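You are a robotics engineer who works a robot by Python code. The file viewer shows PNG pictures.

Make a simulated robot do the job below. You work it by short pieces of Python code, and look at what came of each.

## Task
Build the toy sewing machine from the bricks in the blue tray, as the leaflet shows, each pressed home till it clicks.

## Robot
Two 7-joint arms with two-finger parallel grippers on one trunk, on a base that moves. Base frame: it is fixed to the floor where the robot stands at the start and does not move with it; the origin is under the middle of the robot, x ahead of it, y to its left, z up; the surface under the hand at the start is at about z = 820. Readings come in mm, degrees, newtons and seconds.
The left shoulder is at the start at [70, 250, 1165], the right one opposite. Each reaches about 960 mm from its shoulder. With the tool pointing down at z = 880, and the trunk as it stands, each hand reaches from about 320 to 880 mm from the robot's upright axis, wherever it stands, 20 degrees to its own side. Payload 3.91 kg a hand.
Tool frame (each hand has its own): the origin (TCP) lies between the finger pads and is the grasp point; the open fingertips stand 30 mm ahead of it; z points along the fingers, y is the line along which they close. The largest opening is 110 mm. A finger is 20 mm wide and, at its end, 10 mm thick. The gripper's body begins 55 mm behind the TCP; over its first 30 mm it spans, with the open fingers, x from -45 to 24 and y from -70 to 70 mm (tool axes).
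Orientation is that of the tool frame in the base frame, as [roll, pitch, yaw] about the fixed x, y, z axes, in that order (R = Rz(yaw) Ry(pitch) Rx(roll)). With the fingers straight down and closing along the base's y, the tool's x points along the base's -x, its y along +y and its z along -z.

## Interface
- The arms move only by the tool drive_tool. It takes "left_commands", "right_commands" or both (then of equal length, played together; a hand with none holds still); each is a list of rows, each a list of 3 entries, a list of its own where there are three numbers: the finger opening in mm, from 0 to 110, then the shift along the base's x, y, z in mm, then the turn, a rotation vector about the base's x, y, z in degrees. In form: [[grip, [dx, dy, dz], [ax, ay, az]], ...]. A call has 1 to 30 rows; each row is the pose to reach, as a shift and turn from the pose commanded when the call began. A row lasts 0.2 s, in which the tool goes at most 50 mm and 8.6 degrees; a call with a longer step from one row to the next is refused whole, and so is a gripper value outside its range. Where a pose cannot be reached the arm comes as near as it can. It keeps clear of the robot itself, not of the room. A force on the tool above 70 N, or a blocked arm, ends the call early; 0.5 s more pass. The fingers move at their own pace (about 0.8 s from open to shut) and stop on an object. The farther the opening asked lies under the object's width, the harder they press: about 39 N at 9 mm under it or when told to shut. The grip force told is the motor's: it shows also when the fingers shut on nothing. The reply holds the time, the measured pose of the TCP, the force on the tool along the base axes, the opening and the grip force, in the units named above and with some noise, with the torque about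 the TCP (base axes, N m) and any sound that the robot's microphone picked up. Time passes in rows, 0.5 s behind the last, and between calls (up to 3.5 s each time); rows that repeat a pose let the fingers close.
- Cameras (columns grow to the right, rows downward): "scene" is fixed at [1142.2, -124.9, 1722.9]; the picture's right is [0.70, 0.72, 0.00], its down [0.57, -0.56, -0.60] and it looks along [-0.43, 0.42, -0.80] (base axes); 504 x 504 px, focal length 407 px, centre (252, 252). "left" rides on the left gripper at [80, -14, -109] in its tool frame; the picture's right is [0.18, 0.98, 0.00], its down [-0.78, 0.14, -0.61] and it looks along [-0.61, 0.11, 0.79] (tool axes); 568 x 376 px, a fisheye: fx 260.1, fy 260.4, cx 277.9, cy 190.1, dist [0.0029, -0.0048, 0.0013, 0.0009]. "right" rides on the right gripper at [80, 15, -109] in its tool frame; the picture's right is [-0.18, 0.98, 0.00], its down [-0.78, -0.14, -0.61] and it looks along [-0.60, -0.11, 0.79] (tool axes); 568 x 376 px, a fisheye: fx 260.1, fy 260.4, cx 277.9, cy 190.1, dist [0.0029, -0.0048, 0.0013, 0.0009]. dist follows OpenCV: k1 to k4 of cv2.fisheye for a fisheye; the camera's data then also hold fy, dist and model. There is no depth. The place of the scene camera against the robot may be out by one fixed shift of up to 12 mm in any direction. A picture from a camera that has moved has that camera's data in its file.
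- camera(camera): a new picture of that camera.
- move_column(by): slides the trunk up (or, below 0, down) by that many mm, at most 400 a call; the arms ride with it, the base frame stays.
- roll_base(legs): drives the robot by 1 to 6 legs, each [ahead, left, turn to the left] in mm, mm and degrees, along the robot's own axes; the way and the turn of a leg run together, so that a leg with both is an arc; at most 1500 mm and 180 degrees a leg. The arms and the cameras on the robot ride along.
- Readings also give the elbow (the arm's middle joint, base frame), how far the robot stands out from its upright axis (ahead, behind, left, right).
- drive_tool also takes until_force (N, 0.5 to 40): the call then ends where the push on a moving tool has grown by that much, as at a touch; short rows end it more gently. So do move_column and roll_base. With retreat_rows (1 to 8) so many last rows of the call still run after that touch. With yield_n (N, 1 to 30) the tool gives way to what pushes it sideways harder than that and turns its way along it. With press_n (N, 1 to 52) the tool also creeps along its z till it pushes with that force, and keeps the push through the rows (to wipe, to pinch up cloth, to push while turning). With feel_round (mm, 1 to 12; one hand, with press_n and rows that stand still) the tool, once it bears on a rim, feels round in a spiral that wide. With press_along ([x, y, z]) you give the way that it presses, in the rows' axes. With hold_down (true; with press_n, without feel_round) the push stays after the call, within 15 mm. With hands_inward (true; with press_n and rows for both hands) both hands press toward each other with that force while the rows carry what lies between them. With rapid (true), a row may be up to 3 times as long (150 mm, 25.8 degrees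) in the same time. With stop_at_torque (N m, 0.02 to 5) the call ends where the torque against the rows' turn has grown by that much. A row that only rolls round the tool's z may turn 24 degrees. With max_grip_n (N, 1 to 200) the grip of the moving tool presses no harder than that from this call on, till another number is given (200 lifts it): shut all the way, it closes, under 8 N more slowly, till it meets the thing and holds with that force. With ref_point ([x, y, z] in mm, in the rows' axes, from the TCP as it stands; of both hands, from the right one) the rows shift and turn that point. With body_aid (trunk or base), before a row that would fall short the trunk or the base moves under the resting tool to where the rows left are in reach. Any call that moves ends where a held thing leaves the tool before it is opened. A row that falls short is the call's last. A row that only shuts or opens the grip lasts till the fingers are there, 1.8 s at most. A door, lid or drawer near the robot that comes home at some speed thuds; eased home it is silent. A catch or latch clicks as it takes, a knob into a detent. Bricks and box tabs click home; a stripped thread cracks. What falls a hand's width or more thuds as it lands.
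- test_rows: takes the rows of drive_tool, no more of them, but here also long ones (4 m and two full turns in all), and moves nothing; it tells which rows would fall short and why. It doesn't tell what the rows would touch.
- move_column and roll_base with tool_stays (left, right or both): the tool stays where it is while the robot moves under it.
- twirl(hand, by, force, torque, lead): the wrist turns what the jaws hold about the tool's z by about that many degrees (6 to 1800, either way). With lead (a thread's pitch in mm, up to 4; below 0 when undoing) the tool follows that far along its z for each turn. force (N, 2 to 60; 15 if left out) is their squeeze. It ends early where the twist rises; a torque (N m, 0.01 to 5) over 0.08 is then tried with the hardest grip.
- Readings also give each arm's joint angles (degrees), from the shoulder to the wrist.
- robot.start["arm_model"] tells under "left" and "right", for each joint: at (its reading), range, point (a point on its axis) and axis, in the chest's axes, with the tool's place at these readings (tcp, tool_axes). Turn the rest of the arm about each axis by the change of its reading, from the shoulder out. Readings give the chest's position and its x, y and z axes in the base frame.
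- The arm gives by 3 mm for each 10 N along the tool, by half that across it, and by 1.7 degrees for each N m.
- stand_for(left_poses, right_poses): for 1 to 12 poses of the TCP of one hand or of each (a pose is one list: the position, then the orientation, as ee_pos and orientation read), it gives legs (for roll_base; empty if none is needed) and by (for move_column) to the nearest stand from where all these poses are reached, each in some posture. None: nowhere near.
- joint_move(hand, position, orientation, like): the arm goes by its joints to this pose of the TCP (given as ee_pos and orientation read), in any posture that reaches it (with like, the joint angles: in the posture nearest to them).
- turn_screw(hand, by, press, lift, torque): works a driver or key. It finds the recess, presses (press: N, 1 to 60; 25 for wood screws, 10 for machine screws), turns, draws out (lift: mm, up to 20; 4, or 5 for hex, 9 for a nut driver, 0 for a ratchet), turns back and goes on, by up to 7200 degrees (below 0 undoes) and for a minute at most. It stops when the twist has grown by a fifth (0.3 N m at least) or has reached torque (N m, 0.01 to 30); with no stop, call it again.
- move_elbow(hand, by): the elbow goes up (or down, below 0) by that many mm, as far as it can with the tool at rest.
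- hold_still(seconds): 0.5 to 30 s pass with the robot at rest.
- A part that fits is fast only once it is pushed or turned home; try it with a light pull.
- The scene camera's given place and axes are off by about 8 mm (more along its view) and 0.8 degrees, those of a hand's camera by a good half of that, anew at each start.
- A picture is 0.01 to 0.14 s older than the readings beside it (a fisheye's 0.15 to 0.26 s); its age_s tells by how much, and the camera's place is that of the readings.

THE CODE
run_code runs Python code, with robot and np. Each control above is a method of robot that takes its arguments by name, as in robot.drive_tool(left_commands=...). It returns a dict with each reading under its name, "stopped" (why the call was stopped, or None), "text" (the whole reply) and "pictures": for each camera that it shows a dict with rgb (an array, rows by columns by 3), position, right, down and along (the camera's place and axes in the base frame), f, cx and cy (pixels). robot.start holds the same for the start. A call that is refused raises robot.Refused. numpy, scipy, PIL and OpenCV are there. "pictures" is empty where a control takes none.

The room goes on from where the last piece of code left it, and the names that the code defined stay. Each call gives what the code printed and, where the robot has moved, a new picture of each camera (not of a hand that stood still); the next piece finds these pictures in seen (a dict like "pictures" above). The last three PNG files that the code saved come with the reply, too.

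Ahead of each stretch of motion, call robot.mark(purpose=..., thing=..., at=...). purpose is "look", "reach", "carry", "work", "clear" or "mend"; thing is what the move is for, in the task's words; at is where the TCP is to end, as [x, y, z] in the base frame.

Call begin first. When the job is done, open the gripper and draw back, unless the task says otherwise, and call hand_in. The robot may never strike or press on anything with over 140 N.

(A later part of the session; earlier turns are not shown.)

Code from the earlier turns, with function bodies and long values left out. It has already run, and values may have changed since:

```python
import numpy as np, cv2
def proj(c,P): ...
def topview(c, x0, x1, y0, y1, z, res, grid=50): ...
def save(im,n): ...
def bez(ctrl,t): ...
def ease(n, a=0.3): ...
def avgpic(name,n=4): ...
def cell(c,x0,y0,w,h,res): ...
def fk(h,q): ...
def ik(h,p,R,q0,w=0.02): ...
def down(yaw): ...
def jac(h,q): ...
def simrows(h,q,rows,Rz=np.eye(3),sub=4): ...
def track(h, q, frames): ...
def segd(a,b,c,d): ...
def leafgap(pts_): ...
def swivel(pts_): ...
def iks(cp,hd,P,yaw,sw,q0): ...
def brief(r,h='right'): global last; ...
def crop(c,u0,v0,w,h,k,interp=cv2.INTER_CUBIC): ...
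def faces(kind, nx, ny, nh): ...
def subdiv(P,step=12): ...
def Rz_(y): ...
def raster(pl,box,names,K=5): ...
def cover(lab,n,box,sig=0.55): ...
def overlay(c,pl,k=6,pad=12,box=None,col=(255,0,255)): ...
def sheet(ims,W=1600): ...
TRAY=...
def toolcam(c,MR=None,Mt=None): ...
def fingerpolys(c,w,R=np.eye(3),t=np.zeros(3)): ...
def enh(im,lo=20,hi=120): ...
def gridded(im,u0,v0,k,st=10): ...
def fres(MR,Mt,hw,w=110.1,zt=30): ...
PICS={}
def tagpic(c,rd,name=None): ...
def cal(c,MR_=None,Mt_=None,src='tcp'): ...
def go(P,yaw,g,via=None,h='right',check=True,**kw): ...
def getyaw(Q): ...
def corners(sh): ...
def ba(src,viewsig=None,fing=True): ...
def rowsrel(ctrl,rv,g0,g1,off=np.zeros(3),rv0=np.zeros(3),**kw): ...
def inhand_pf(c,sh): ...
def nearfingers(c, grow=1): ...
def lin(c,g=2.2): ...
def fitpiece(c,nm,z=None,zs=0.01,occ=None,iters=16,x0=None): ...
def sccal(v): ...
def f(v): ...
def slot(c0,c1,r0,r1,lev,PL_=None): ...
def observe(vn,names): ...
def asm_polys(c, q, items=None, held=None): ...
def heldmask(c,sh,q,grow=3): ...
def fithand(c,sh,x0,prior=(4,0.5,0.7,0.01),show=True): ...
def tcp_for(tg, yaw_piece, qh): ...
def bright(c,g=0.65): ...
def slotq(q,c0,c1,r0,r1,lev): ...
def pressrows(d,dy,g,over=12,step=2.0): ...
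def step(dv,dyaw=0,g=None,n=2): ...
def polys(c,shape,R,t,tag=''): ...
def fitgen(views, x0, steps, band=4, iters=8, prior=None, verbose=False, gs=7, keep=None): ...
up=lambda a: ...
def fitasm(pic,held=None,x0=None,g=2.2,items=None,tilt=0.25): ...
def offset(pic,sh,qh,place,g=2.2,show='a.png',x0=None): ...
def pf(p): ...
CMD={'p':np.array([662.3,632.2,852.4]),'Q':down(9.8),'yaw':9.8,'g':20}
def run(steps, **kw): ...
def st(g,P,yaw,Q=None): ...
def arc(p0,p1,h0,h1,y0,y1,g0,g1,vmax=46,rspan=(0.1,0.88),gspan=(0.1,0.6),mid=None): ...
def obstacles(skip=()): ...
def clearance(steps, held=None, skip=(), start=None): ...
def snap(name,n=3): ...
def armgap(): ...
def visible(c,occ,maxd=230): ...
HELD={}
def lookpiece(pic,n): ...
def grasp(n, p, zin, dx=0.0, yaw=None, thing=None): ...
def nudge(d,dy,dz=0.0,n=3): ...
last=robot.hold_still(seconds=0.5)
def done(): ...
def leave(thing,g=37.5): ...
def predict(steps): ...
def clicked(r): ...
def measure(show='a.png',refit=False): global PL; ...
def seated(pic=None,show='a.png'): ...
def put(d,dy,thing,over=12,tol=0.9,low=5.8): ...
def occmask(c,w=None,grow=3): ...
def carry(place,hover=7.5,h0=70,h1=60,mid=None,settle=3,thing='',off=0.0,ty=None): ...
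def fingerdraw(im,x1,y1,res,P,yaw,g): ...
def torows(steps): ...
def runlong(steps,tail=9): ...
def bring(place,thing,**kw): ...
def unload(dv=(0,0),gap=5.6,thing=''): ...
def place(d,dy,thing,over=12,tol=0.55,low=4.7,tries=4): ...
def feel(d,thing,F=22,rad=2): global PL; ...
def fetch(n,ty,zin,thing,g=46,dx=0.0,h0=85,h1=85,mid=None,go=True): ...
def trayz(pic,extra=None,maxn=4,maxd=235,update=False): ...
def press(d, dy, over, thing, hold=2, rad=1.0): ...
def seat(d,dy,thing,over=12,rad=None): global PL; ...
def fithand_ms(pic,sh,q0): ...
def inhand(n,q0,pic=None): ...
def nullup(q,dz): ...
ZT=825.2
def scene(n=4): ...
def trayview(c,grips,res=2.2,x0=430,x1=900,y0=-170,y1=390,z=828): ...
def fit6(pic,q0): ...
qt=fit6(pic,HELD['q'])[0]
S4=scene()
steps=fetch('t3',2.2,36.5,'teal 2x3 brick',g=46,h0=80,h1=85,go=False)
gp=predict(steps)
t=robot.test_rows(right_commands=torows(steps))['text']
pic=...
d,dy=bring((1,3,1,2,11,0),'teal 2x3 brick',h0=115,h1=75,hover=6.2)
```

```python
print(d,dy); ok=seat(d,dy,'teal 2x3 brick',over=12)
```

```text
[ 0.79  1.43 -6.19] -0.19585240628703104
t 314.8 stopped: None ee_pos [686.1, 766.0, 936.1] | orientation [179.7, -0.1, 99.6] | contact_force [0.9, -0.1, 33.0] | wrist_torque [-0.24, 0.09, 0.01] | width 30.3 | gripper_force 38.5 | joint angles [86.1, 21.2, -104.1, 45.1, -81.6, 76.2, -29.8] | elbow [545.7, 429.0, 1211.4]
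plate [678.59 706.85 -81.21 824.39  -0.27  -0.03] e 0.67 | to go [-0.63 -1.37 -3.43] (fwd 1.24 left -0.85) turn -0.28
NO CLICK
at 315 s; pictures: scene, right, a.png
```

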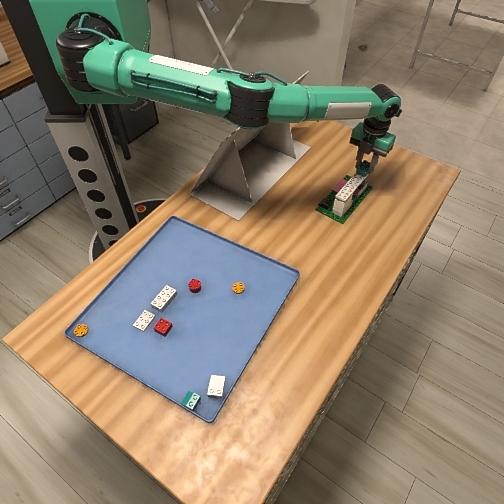

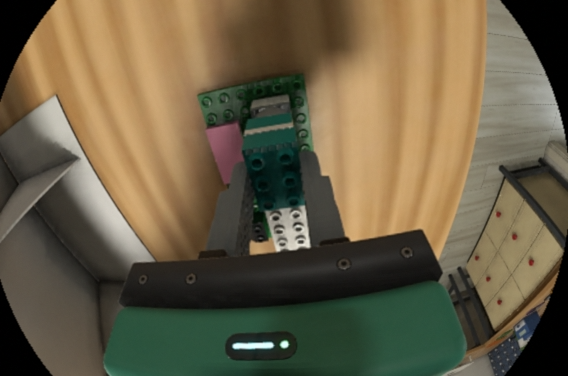

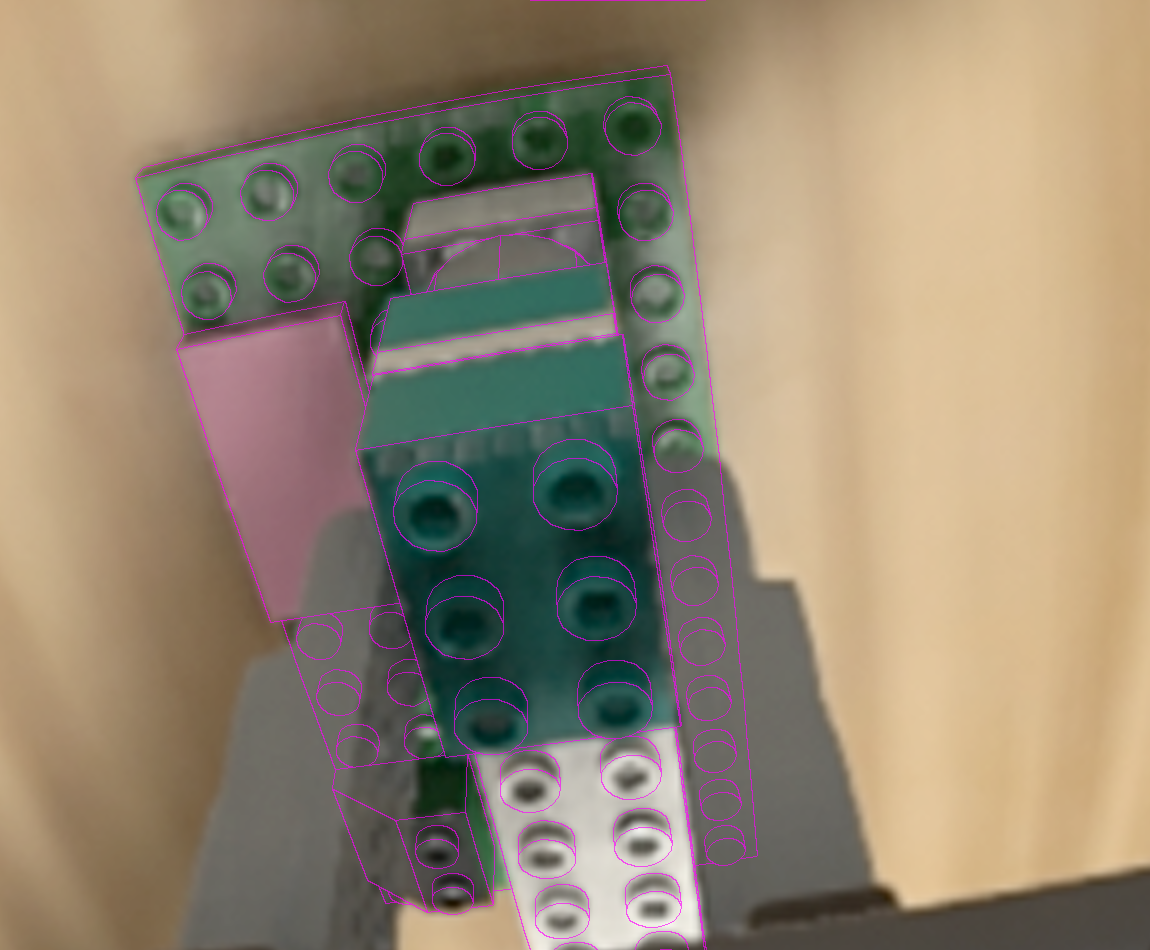

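```python
d,dy=unload((-0.45,-0.95),gap=5.0,thing='teal 2x3 brick'); print(CMD['p'],d,dy)
```

```text
t 316.5 stopped: None ee_pos [686.8, 764.0, 938.9] | orientation [179.8, 0.0, 99.6] | contact_force [0.6, -0.6, -0.7] | wrist_torque [-0.02, 0.02, -0.01] | width 30.2 | gripper_force 39.0 | joint angles [86.6, 22.2, -104.2, 47.3, -81.9, 76.3, -28.6] | elbow [546.1, 426.3, 1213.2]
plate [677.93 707.32 -81.16 828.03  -0.21   0.03] e 0.65 | to go [-0.9   0.05 -4.71] (fwd -0.20 left -0.88) turn -0.22
[686.49 764.6  939.23] [-0.85 -0.25 -4.71] -0.2240140288930519
at 317 s; pictures: scene
```

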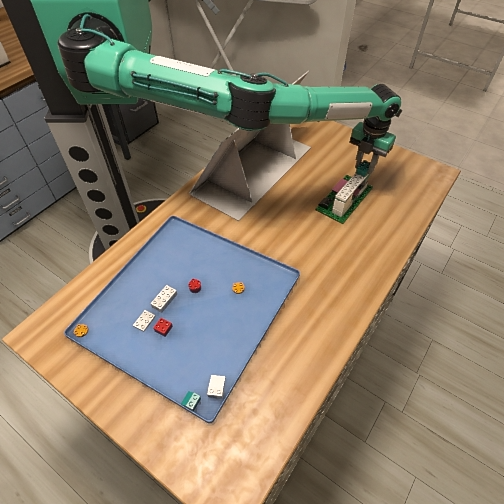

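```python
ok=seat(d*[0.5,0.8,1],dy,'teal 2x3 brick',over=11,rad=1.0)
```

```text
t 319.4 stopped: None ee_pos [685.3, 763.2, 932.5] | orientation [179.6, -0.2, 99.5] | contact_force [1.2, 0.3, 19.8] | wrist_torque [-0.06, 0.05, -0.01] | width 30.3 | gripper_force 38.8 | joint angles [85.9, 21.9, -104.0, 46.6, -82.1, 75.7, -28.9] | elbow [548.7, 428.7, 1208.1]
   >> heard: click
plate [679.35 707.29 -80.79 828.81  -0.13  -0.1 ] e 0.65 | to go [0.27 0.22 0.67] (fwd -0.18 left 0.30) turn 0.24
CLICK
at 319 s; pictures: scene, right, a.png
```

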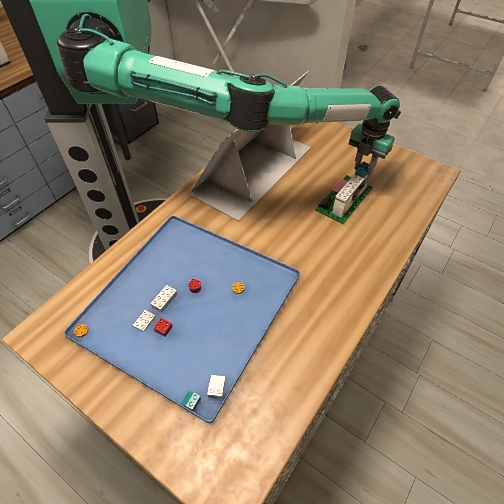

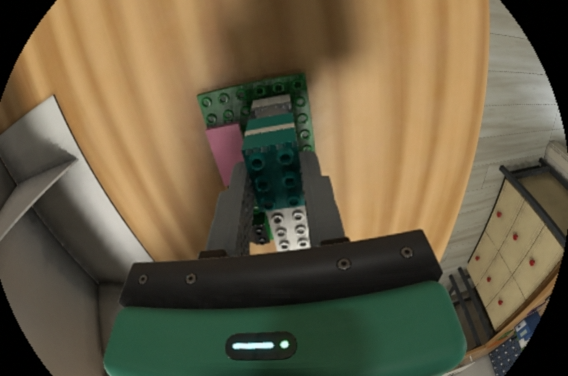

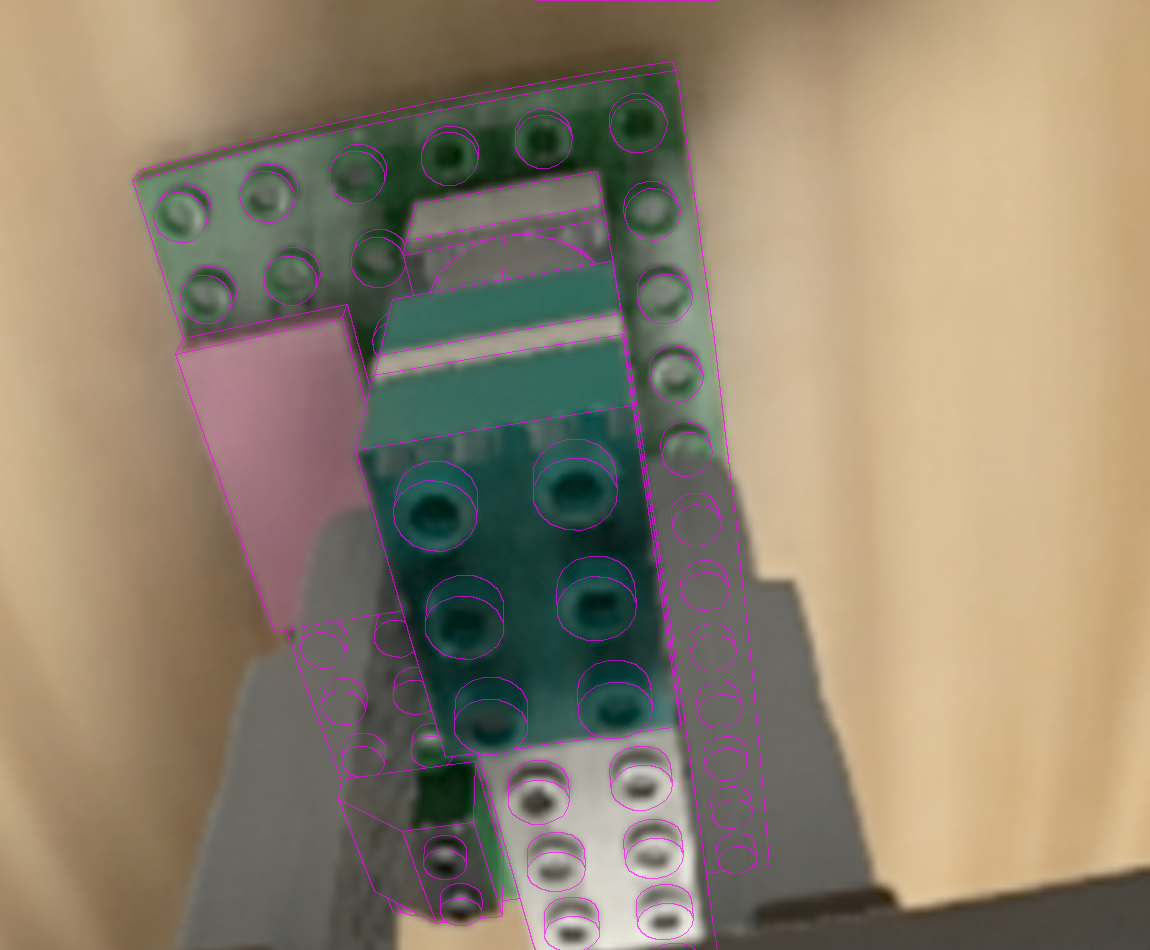

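```python
leave('teal 2x3 brick')
kw=dict(g=46,h0=75,h1=90,mid=[690,330,985])
steps=fetch('w4b',-75.1,36.5,'white 2x4 brick',go=False,**kw)
gp=predict(steps); t=robot.test_rows(right_commands=torows(steps))['text']; print(t)
if gp>85 and 'every row' in t: pic=fetch('w4b',-75.1,36.5,'white 2x4 brick',**kw)
```

```text
t 320.6 stopped: None ee_pos [685.4, 764.8, 931.2] | orientation [-179.9, 0.1, 99.6] | contact_force [0.3, 0.6, -0.2] | wrist_torque [0.04, -0.02, 0.01] | width 37.4 | gripper_force 0.0 | joint angles [86.2, 22.1, -104.1, 47.2, -82.0, 76.2, -28.5] | elbow [548.4, 428.0, 1212.6]
built: ['black', 'pink4', 'w4a', 't2a', 'w4c', 'gplate', 'pink2', 'w3a', 'w3b', 'ground', 't2b', 'tplate', 'long', 't3']
25 gaps [2, 2, 1, 12, 22, 44, 47, 49, 71, 99, 99, 99, 99, 99, 90, 69, 58, 46, 41, 41, 38, 36, 36, 36, 36]
   predicted: least gap 132, end joints [  94.  117. -122.  111. -103.   64.  -61.] swivel 17 elbow [ 339. -128. 1217.]
every row is in reach
25 gaps [2, 2, 1, 12, 22, 44, 47, 49, 71, 99, 99, 99, 99, 99, 90, 69, 58, 46, 41, 41, 38, 36, 36, 36, 36]
t 327.1 stopped: None ee_pos [589.7, 86.9, 859.9] | orientation [179.9, -0.4, 104.8] | contact_force [-0.4, 0.6, 1.3] | wrist_torque [0.04, 0.01, 0.01] | width 30.4 | gripper_force 38.5 | joint angles [92.2, 117.4, -121.3, 111.5, -102.4, 63.0, -61.1] | elbow [340.3, -128.1, 1218.5]
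   elbow swivel 18, arm axis to leaflet top 338
    rround [615.53 169.51  21.8  826.2 ] shift [ 0.01  2.44 -0.77] sd 0.08 e 1.37 
floor 826.20 in hand [ -2.77  -0.06  -0.01 -35.5 ] e 0.92 height free [ -3.42   0.17   0.04 -34.47]
at 327 s; pictures: scene, right, a.png
```

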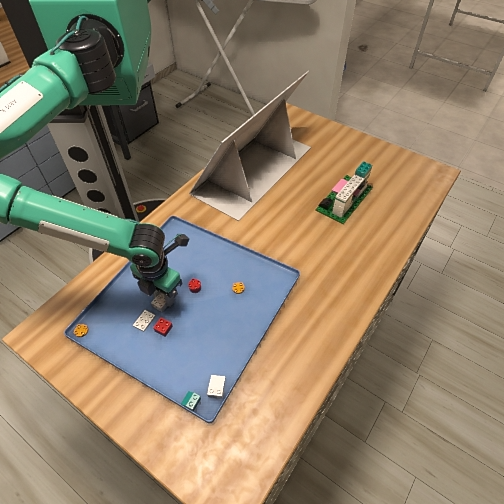

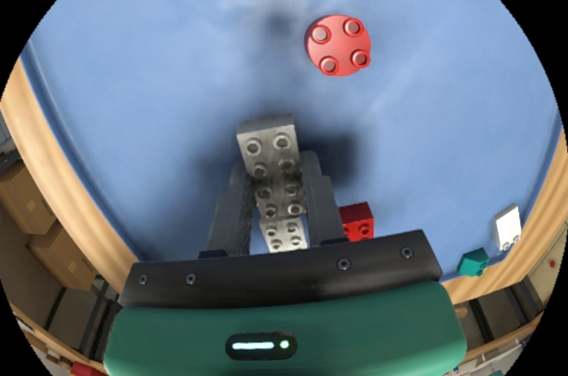

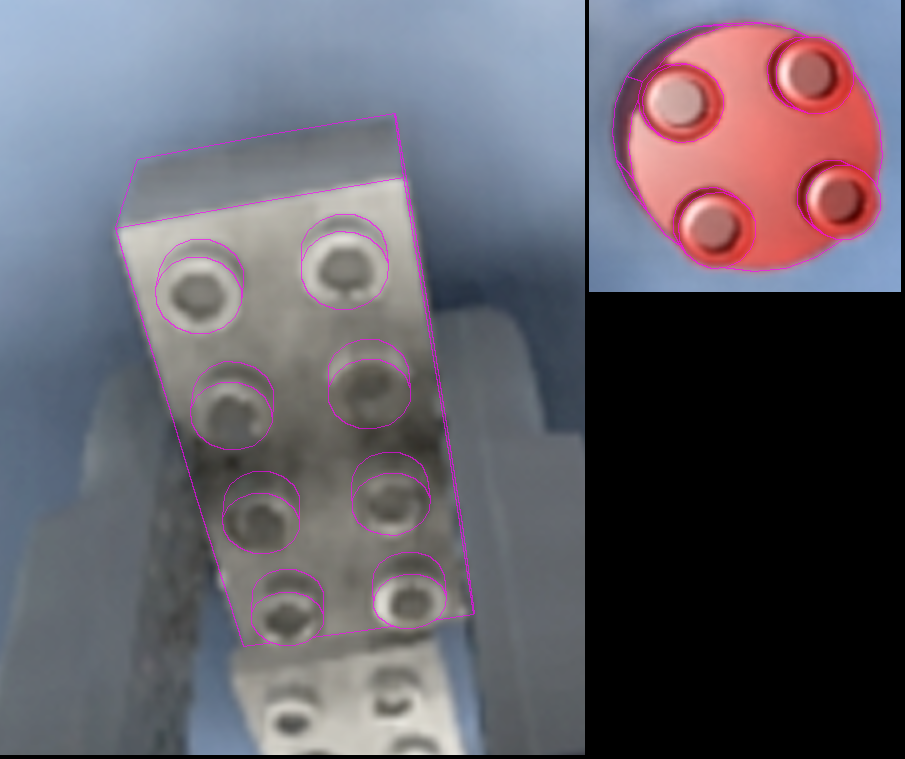

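```python
d,dy=bring((4,7,1,2,11,0),'white 2x4 brick',h0=115,h1=70,hover=5.8,off=0.8,mid=[690,300,985])
```

```text
31 gaps [15, 15, 19, 29, 37, 52, 66, 76, 93, 99, 99, 99, 99, 97, 64, 50, 48, 45, 30, 15, 5, 2, 1, 1, 1, 0, 0, 0, 0, 0, 0]
   predicted: least gap 149, end joints [  87.   30. -104.   58.  -84.   76.  -26.] swivel 13 elbow [ 570.  369. 1217.]
t 332.7 stopped: None ee_pos [697.0, 702.5, 954.5] | orientation [179.9, -0.2, 99.5] | contact_force [0.2, 0.3, 0.3] | wrist_torque [-0.03, 0.04, 0.01] | width 30.4 | gripper_force 38.8 | joint angles [88.0, 32.8, -102.7, 60.9, -84.7, 76.8, -25.4] | elbow [577.5, 357.7, 1225.7]
t 334.6 stopped: None ee_pos [696.1, 705.5, 937.1] | orientation [-180.0, -0.2, 99.5] | contact_force [0.4, -0.1, -0.3] | wrist_torque [-0.04, -0.03, 0.01] | width 30.4 | gripper_force 39.0 | joint angles [86.5, 32.0, -102.8, 59.6, -85.1, 75.5, -25.8] | elbow [574.3, 362.6, 1219.5]
   elbow swivel 11, arm axis to leaflet top 155
in hand [ -2.93   0.     0.   -35.24] refit [ -3.09   0.05   0.07 -35.24]
plate [679.36 706.93 -80.77 828.2   -0.04   0.04] e 0.56 | to go [-0.03  0.28 -5.32] (fwd -0.28 left 0.02) turn -0.27
at 335 s; pictures: scene, right, a.png
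```

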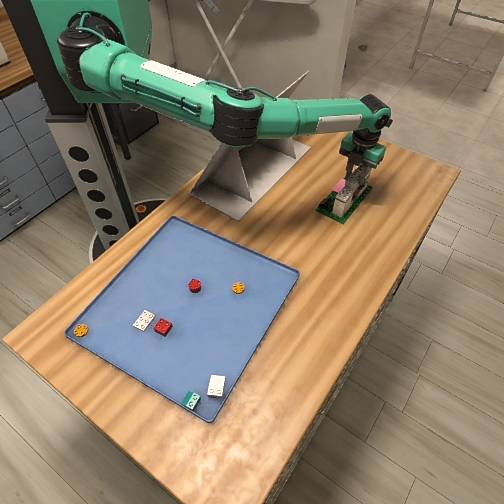

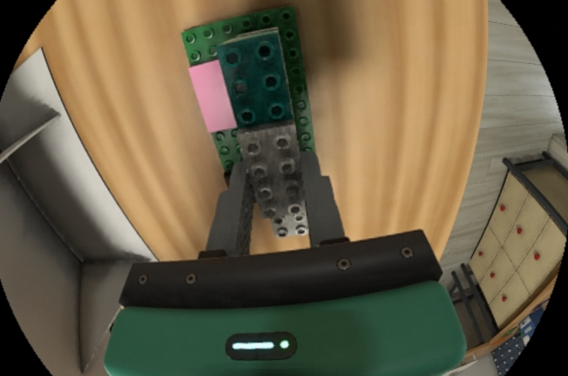

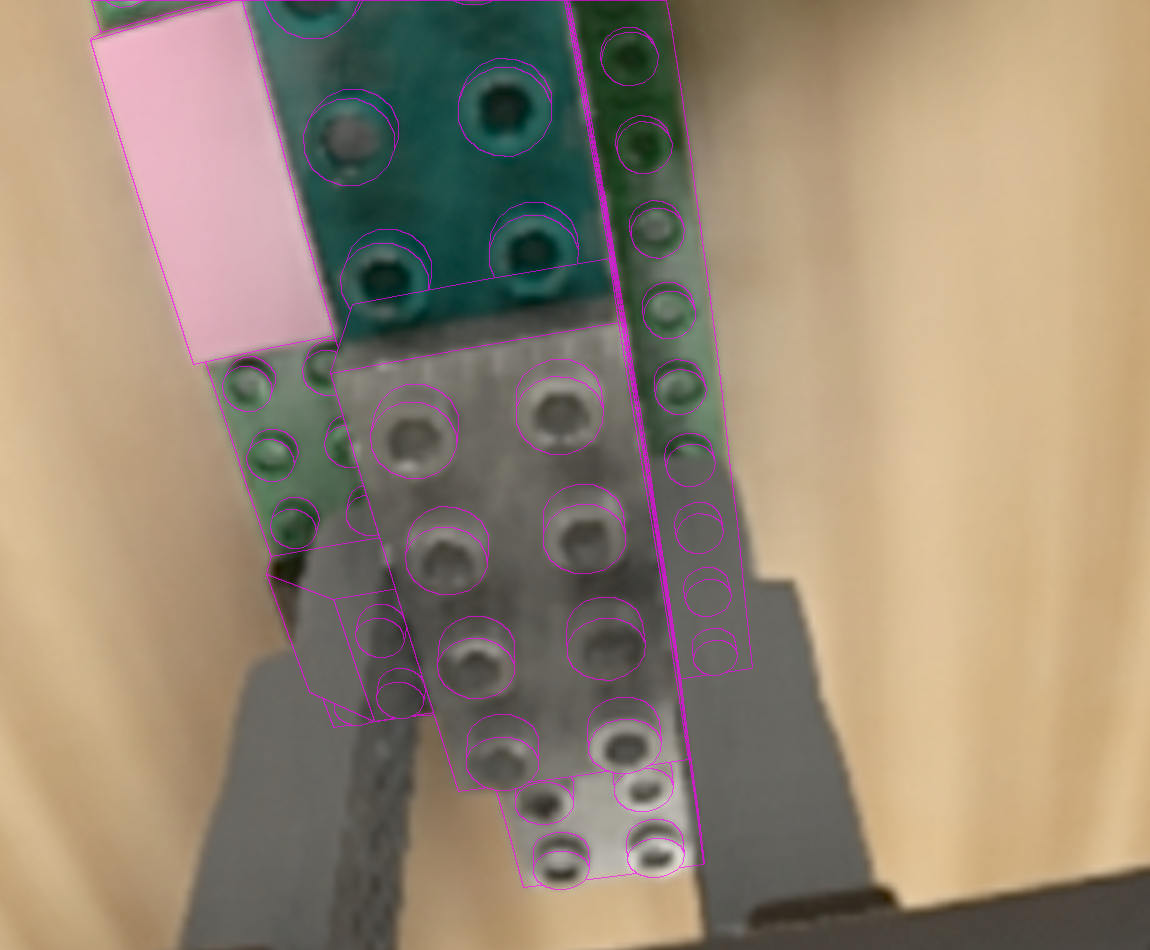

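```python
print(d,dy); ok=seat(d,dy,'white 2x4 brick',over=13)
```

```text
[ 0.02 -0.02 -5.32] -0.27452155712556703
t 337.1 stopped: None ee_pos [695.1, 705.4, 937.4] | orientation [179.8, -0.4, 99.4] | contact_force [0.8, -7.5, 33.3] | wrist_torque [-0.1, 0.13, 0.1] | width 30.4 | gripper_force 38.9 | joint angles [85.9, 31.5, -102.5, 58.3, -85.1, 75.2, -26.5] | elbow [575.3, 367.3, 1213.3]
plate [679.46 707.27 -80.79 823.9   -0.13  -0.09] e 0.56 | to go [ 0.04  0.65 -4.34] (fwd -0.63 left 0.15) turn -0.19
NO CLICK
at 337 s; pictures: scene, a.png
```

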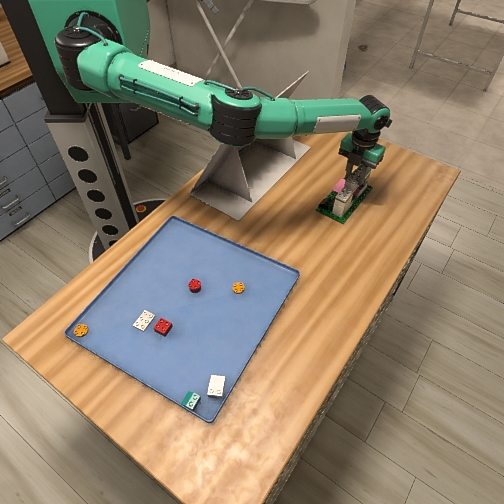

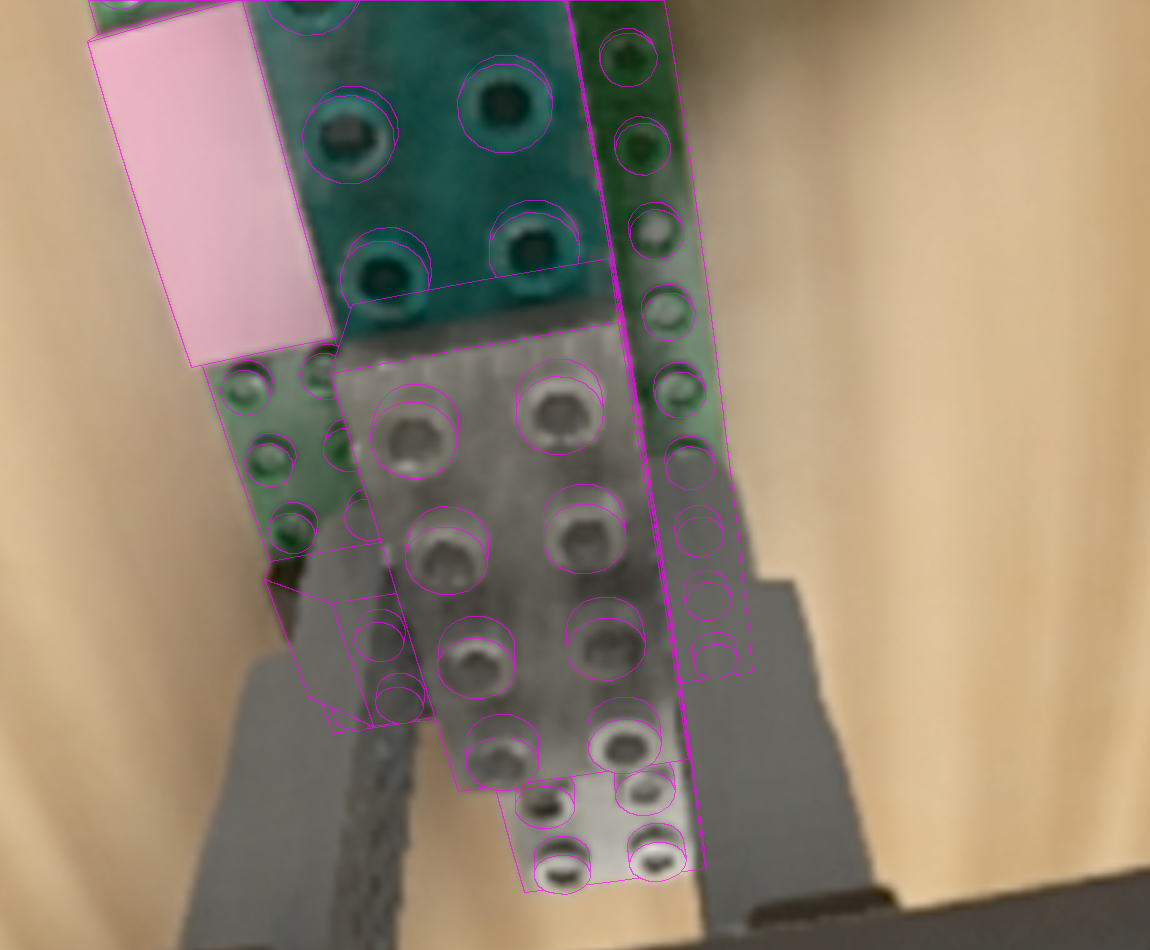

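```python
d,dy=unload((-0.08,0.6),gap=4.8,thing='white 2x4 brick'); print(CMD['p'],d,dy)
```

```text
t 338.8 stopped: None ee_pos [694.4, 704.5, 935.9] | orientation [179.9, -0.3, 99.5] | contact_force [-0.3, 0.3, -2.0] | wrist_torque [-0.03, -0.03, -0.02] | width 30.4 | gripper_force 39.5 | joint angles [87.9, 31.9, -105.0, 60.0, -83.4, 74.8, -25.6] | elbow [575.0, 364.0, 1220.2]
plate [679.54 706.89 -80.53 829.34   0.15   0.15] e 0.53 | to go [-0.04 -0.54 -3.61] (fwd 0.53 left -0.13) turn -0.03
[695.66 706.77 938.62] [ 0.01 -0.84 -3.61] -0.028170982888838125
at 339 s; pictures: scene
```

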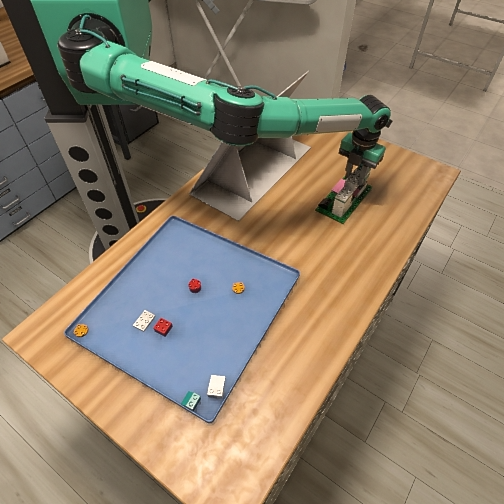

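```python
ok=seat(d,dy,'white 2x4 brick',over=13,rad=0)
```

```text
t 340.9 stopped: None ee_pos [693.9, 707.8, 933.6] | orientation [179.6, -0.4, 99.5] | contact_force [2.0, -2.9, 21.4] | wrist_torque [-0.04, 0.0, 0.04] | width 30.4 | gripper_force 39.3 | joint angles [87.2, 31.4, -104.8, 59.0, -83.6, 74.3, -26.0] | elbow [575.0, 366.0, 1215.3]
   >> heard: click
plate [679.6  706.71 -80.48 829.11   0.02   0.01] e 0.58 | to go [-0.02 -0.61 -0.28] (fwd 0.60 left -0.12) turn 0.02
CLICK
at 341 s; pictures: scene, right, a.png
```

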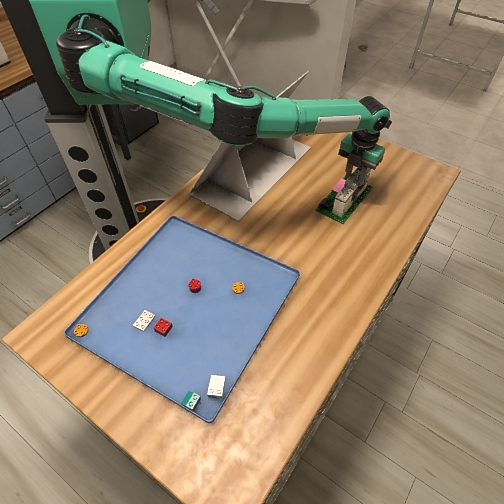

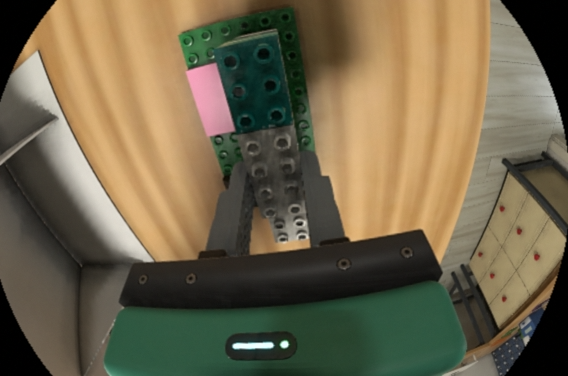

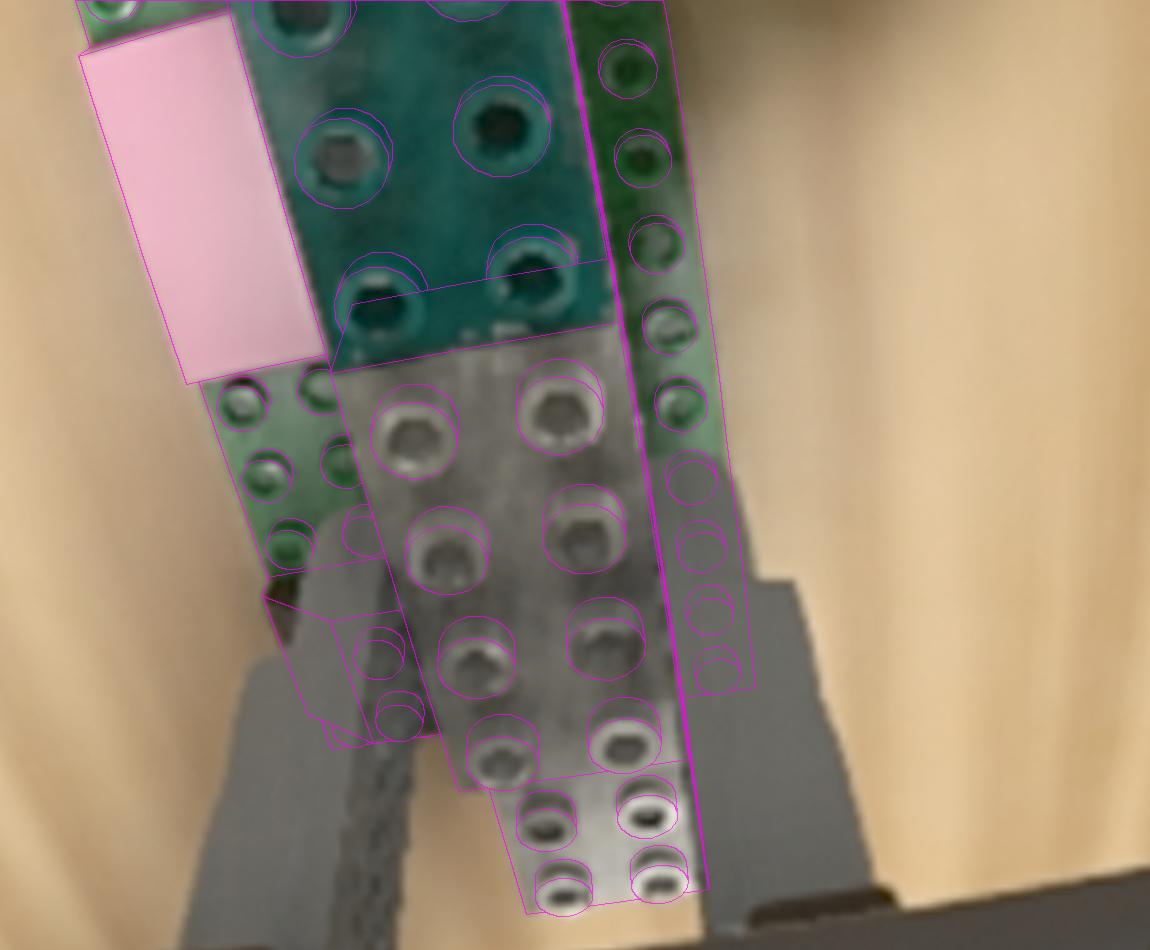

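```python
ims=[]
for nm,pc_ in PICS.items():
    c=cal(pc_); P=np.array([[848,39,835.],[833,-22,835]]); uv=proj(c,P); v=(P-c['position'])@c['along']
    if (v>0).all() and (uv[:,0]>5).all() and (uv[:,0]<563).all() and (uv[:,1]>5).all() and (uv[:,1]<371).all():
        oc=occmask(c,grow=0); u=np.round(uv).astype(int)
        print(nm,np.round(c['position']),np.round(uv).tolist(),oc[u[:,1],u[:,0]],np.round(np.linalg.norm(P-c['position'],axis=1)))
```

```text
R0 [ 406.  -50. 1186.] [[356.0, 243.0], [328.0, 243.0]] [ True  True] [572. 554.]
R1 [ 407.  -63. 1186.] [[362.0, 242.0], [334.0, 242.0]] [ True  True] [573. 554.]
H1 [ 417.  -17. 1029.] [[257.0, 316.0], [222.0, 308.0]] [ True  True] [476. 459.]
G1 [415. -16. 967.] [[253.0, 351.0], [217.0, 344.0]] [ True  True] [456. 439.]
H2 [ 573.  102. 1017.] [[402.0, 250.0], [356.0, 269.0]] [ True  True] [336. 341.]
A_pink4 [655. 224. 992.] [[386.0, 269.0], [349.0, 295.0]] [ True  True] [310. 342.]
G_pink4 [653. 223. 970.] [[393.0, 286.0], [354.0, 310.0]] [ True  True] [300. 333.]
G_w4a [620. 348. 973.] [[562.0, 201.0], [547.0, 232.0]] [False False] [408. 449.]
G_t2a [633. 389. 974.] [[359.0, 334.0], [334.0, 346.0]] [ True  True] [433. 477.]
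G_w4c [849. 291. 974.] [[515.0, 187.0], [523.0, 214.0]] [False False] [288. 343.]
G_pink2 [813. 267. 969.] [[374.0, 275.0], [361.0, 304.0]] [ True  True] [267. 319.]
G_w3a [658.  51. 974.] [[525.0, 109.0], [485.0, 172.0]] [False False] [236. 235.]
P_w3a [ 706.  742. 1000.] [[335.0, 365.0], [326.0, 370.0]] [ True  True] [736. 792.]
P_w3b [ 705.  744. 1020.] [[336.0, 357.0], [327.0, 363.0]] [ True  True] [743. 798.]
S_w3b [ 705.  744. 1016.] [[337.0, 359.0], [328.0, 365.0]] [ True  True] [741. 797.]
G_ground [821. 159. 972.] [[427.0, 148.0], [434.0, 209.0]] [False False] [185. 228.]
G_t2b [609.  67. 974.] [[282.0, 291.0], [222.0, 287.0]] [ True  True] [278. 278.]
P_tplate [ 705.  746. 1034.] [[337.0, 352.0], [328.0, 358.0]] [ True  True] [748. 804.]
S_tplate [ 705.  746. 1030.] [[336.0, 354.0], [328.0, 360.0]] [ True  True] [747. 803.]
G_long [472. 270. 969.] [[463.0, 303.0], [433.0, 322.0]] [ True  True] [461. 484.]
P_long [ 696.  799. 1041.] [[334.0, 355.0], [326.0, 360.0]] [ True  True] [802. 858.]
P2_long [ 696.  799. 1041.] [[334.0, 355.0], [326.0, 360.0]] [ True  True] [802. 858.]
S_long [ 697.  798. 1038.] [[336.0, 356.0], [328.0, 362.0]] [ True  True] [800. 856.]
S2_long [ 697.  798. 1038.] [[336.0, 356.0], [328.0, 362.0]] [ True  True] [800. 856.]
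G_t3 [667.  34. 973.] [[314.0, 254.0], [241.0, 250.0]] [ True  True] [228. 223.]
P_t3 [ 688.  857. 1051.] [[334.0, 356.0], [326.0, 362.0]] [ True  True] [861. 916.]
S_t3 [ 688.  856. 1047.] [[334.0, 359.0], [327.0, 364.0]] [ True  True] [859. 915.]
G_w4b [585. 179. 974.] [[505.0, 227.0], [471.0, 264.0]] [False False] [329. 348.]
P_w4b [ 698.  798. 1051.] [[335.0, 353.0], [326.0, 359.0]] [ True  True] [804. 859.]
S_w4b [ 697.  798. 1047.] [[335.0, 354.0], [326.0, 360.0]] [ True  True] [803. 858.]
at 341 s; pictures: none, as the robot has not moved
```

```python
ims=[]
for nm,box in(('G_ground',(380,105,110,140)),('G_w3a',(445,70,110,140)),('G_w4b',(435,170,110,140))):
    c=cal(PICS[nm]); pl=[]
    for n in('wslope','tslope'):
        sh,x,y,ya=TRAY[n]; pl+=polys(c,sh,Rz_(ya),np.array([x,y,ZT]),n)
    ims.append(np.vstack([crop(c,*box,5),overlay(c,pl,k=5,box=box)]))
save(np.hstack(ims),'a.png')
c=cal(PICS['G_ground']); save(topview(c,770,920,-80,130,ZT,5,grid=20),'b.png')
c=cal(PICS['G_w3a']); save(topview(c,770,920,-80,130,ZT,5,grid=20),'c.png')
```

```text
at 341 s; pictures: a.png, b.png, c.png
```

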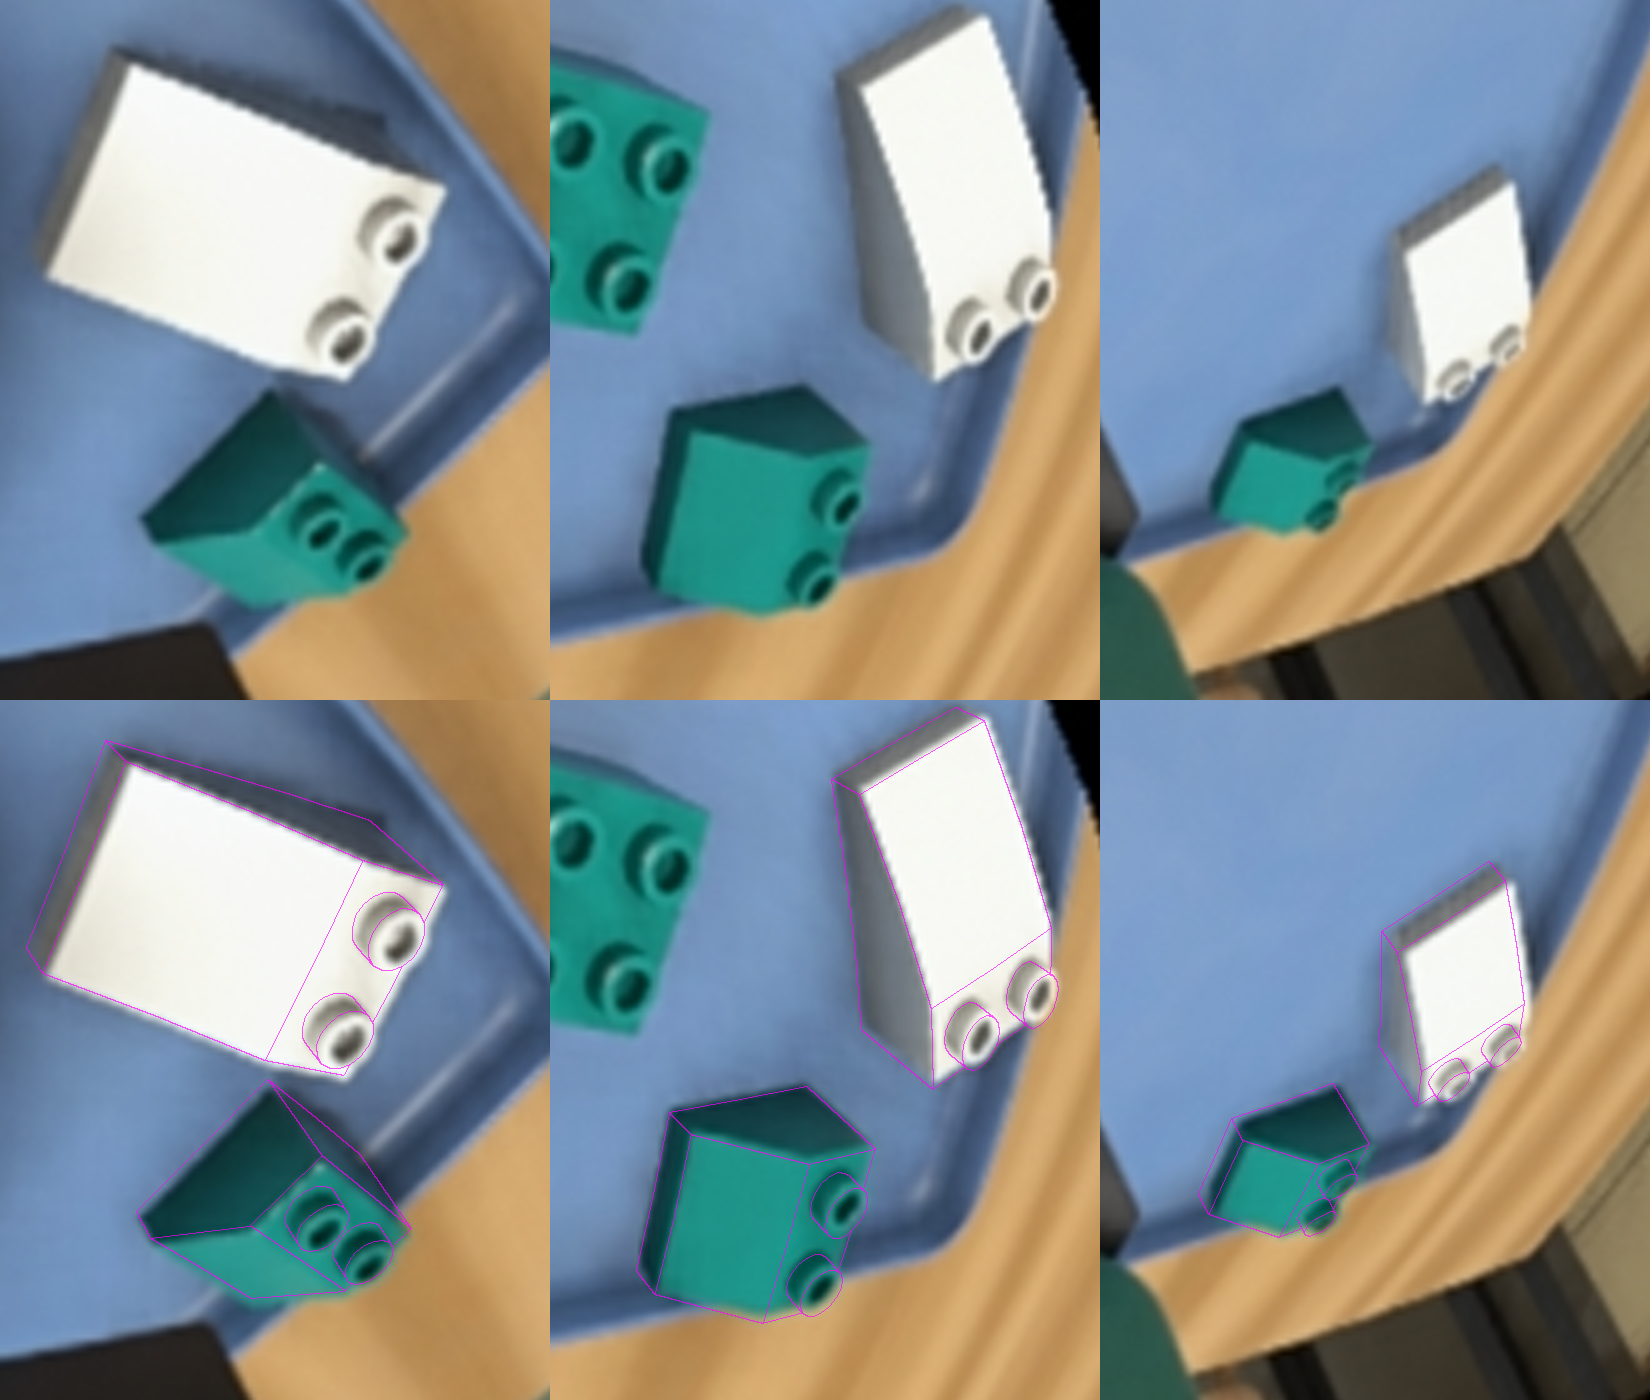

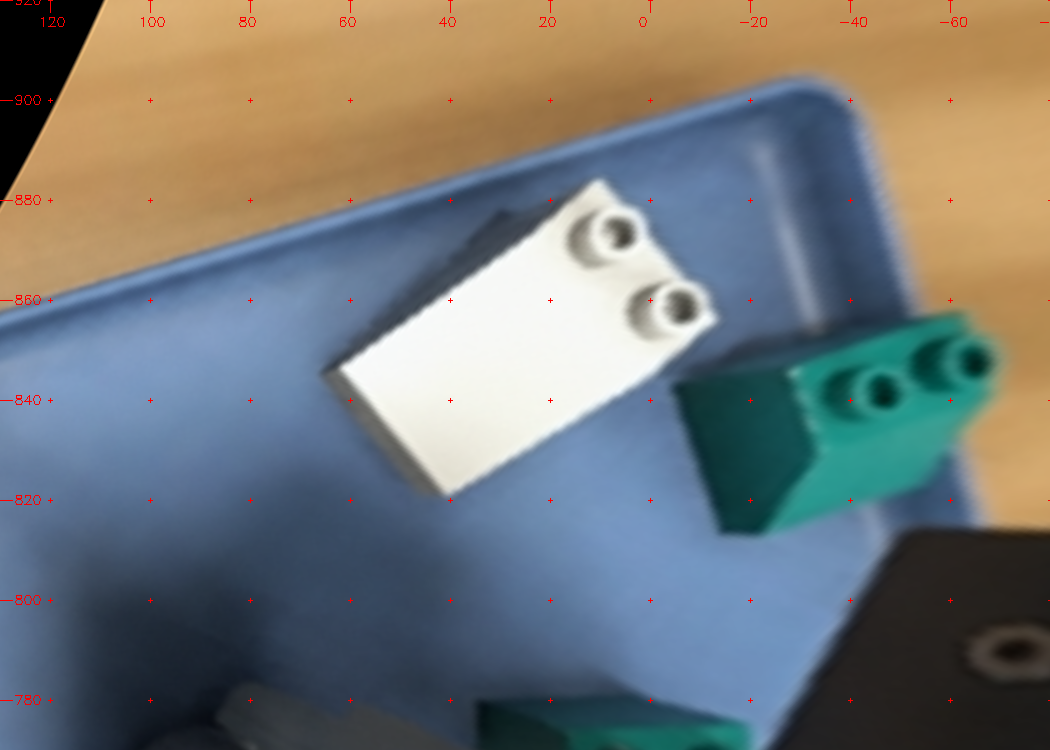

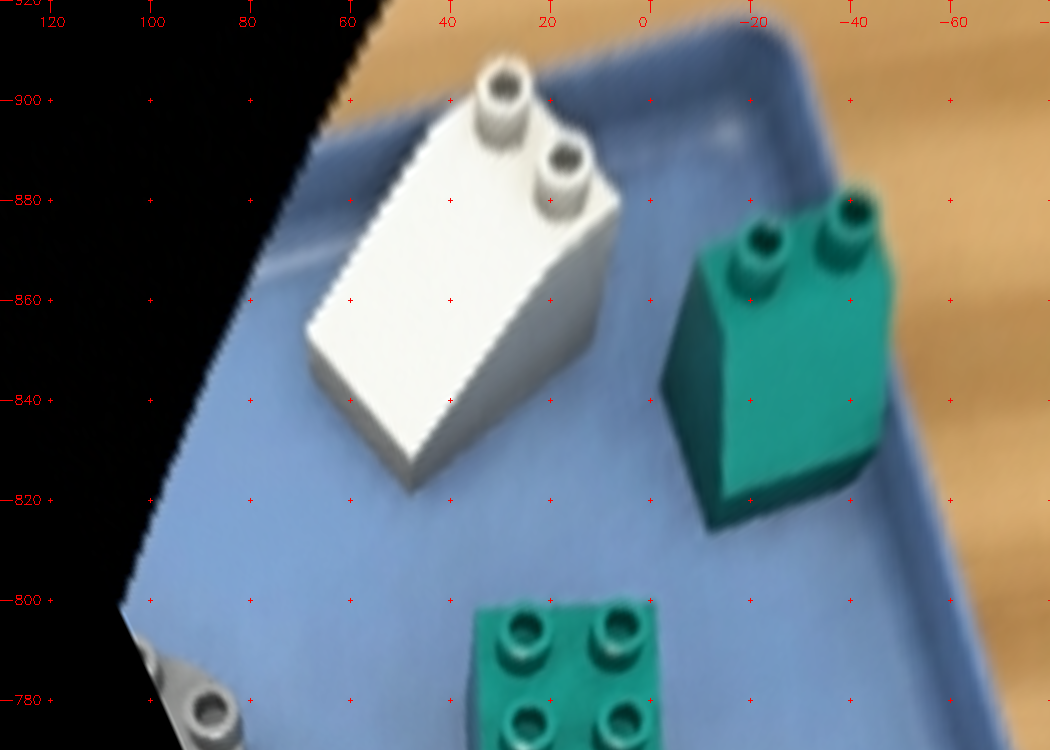

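```python
leave('white 2x4 brick')
sh,x,y,ya=TRAY['wslope']; ty=ya-180
lx,ly=Rz_(ya)[:,0],Rz_(ya)[:,1]
G=np.array([x,y,ZT+37.0])+lx*2.0-ly*5.0; Hh=G+[0,0,8.0]
steps=arc(CMD['p'],Hh+[0,0,2.0],80,80,CMD['yaw'],ty,CMD['g'],52,rspan=(0.14,0.82),gspan=(0.2,0.6),vmax=48)+[st(52,Hh,ty)]
steps2=[st(36,Hh,ty)]*3+[st(36,G+[0,0,4],ty),st(36,G+[0,0,1],ty),st(36,G,ty)]+[st(20,G,ty)]*3
print(len(steps),'gaps',clearance(steps+steps2,skip=('wslope',)))
gp=predict(steps+steps2); print(robot.test_rows(right_commands=torows(steps+steps2[5:6]))['text'])
```

```text
t 341.9 stopped: None ee_pos [693.6, 707.4, 934.1] | orientation [-179.9, -0.1, 99.6] | contact_force [-0.2, -1.2, 0.0] | wrist_torque [-0.01, -0.02, 0.0] | width 37.6 | gripper_force 0.0 | joint angles [87.5, 31.6, -104.8, 59.5, -83.4, 74.9, -25.8] | elbow [571.8, 366.2, 1219.7]
built: ['black', 'pink4', 'w4a', 't2a', 'w4c', 'gplate', 'pink2', 'w3a', 'w3b', 'ground', 't2b', 'tplate', 'long', 't3', 'w4b']
40 gaps [2, 2, 2, 2, 4, 10, 15, 19, 30, 42, 46, 56, 72, 92, 99, 99, 99, 99, 99, 99, 99, 99, 99, 99, 99, 99, 99, 99, 99, 92, 73, 57, 42, 30, 20, 13, 11, 11, 11, 11, 11, 14, 14, 14, 13, 12, 13, 15, 15]
   predicted: least gap 152, end joints [  82.   84. -119.   51.  -66.   61.   57.] swivel 34 elbow [ 517.   11. 1222.]
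Traceback (most recent call last):
  File "code124", line 8, in <module>
    gp=predict(steps+steps2); print(robot.test_rows(right_commands=torows(steps+steps2[5:6]))['text'])
                                    ~~~~~~~~~~~~~~~^^^^^^^^^^^^^^^^^^^^^^^^^^^^^^^^^^^^^^^^^^
Refused: the rows must be a list of 1 to 30 entries
at 342 s; pictures: scene, right
```

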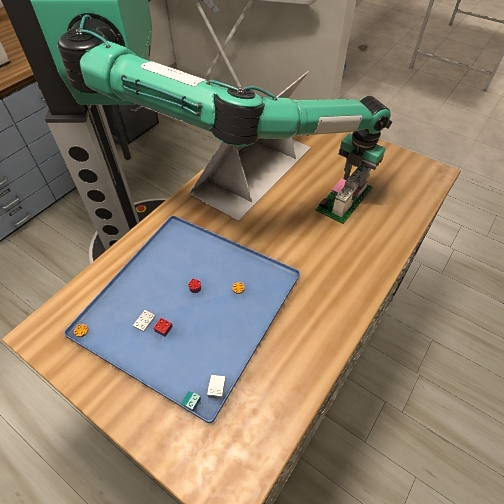

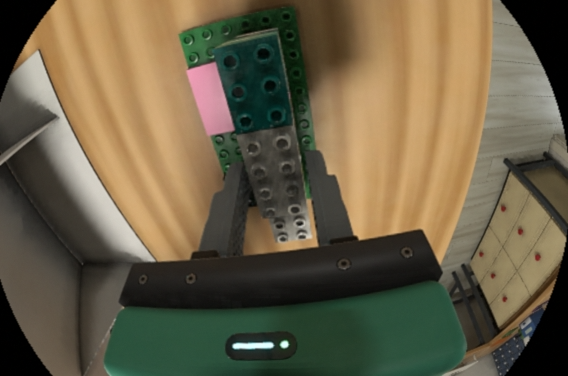

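```python
print(robot.test_rows(right_commands=torows(steps[::2]+steps2[5:6]))['text'])
```

```text
every row is in reach
at 342 s; pictures: scene
```

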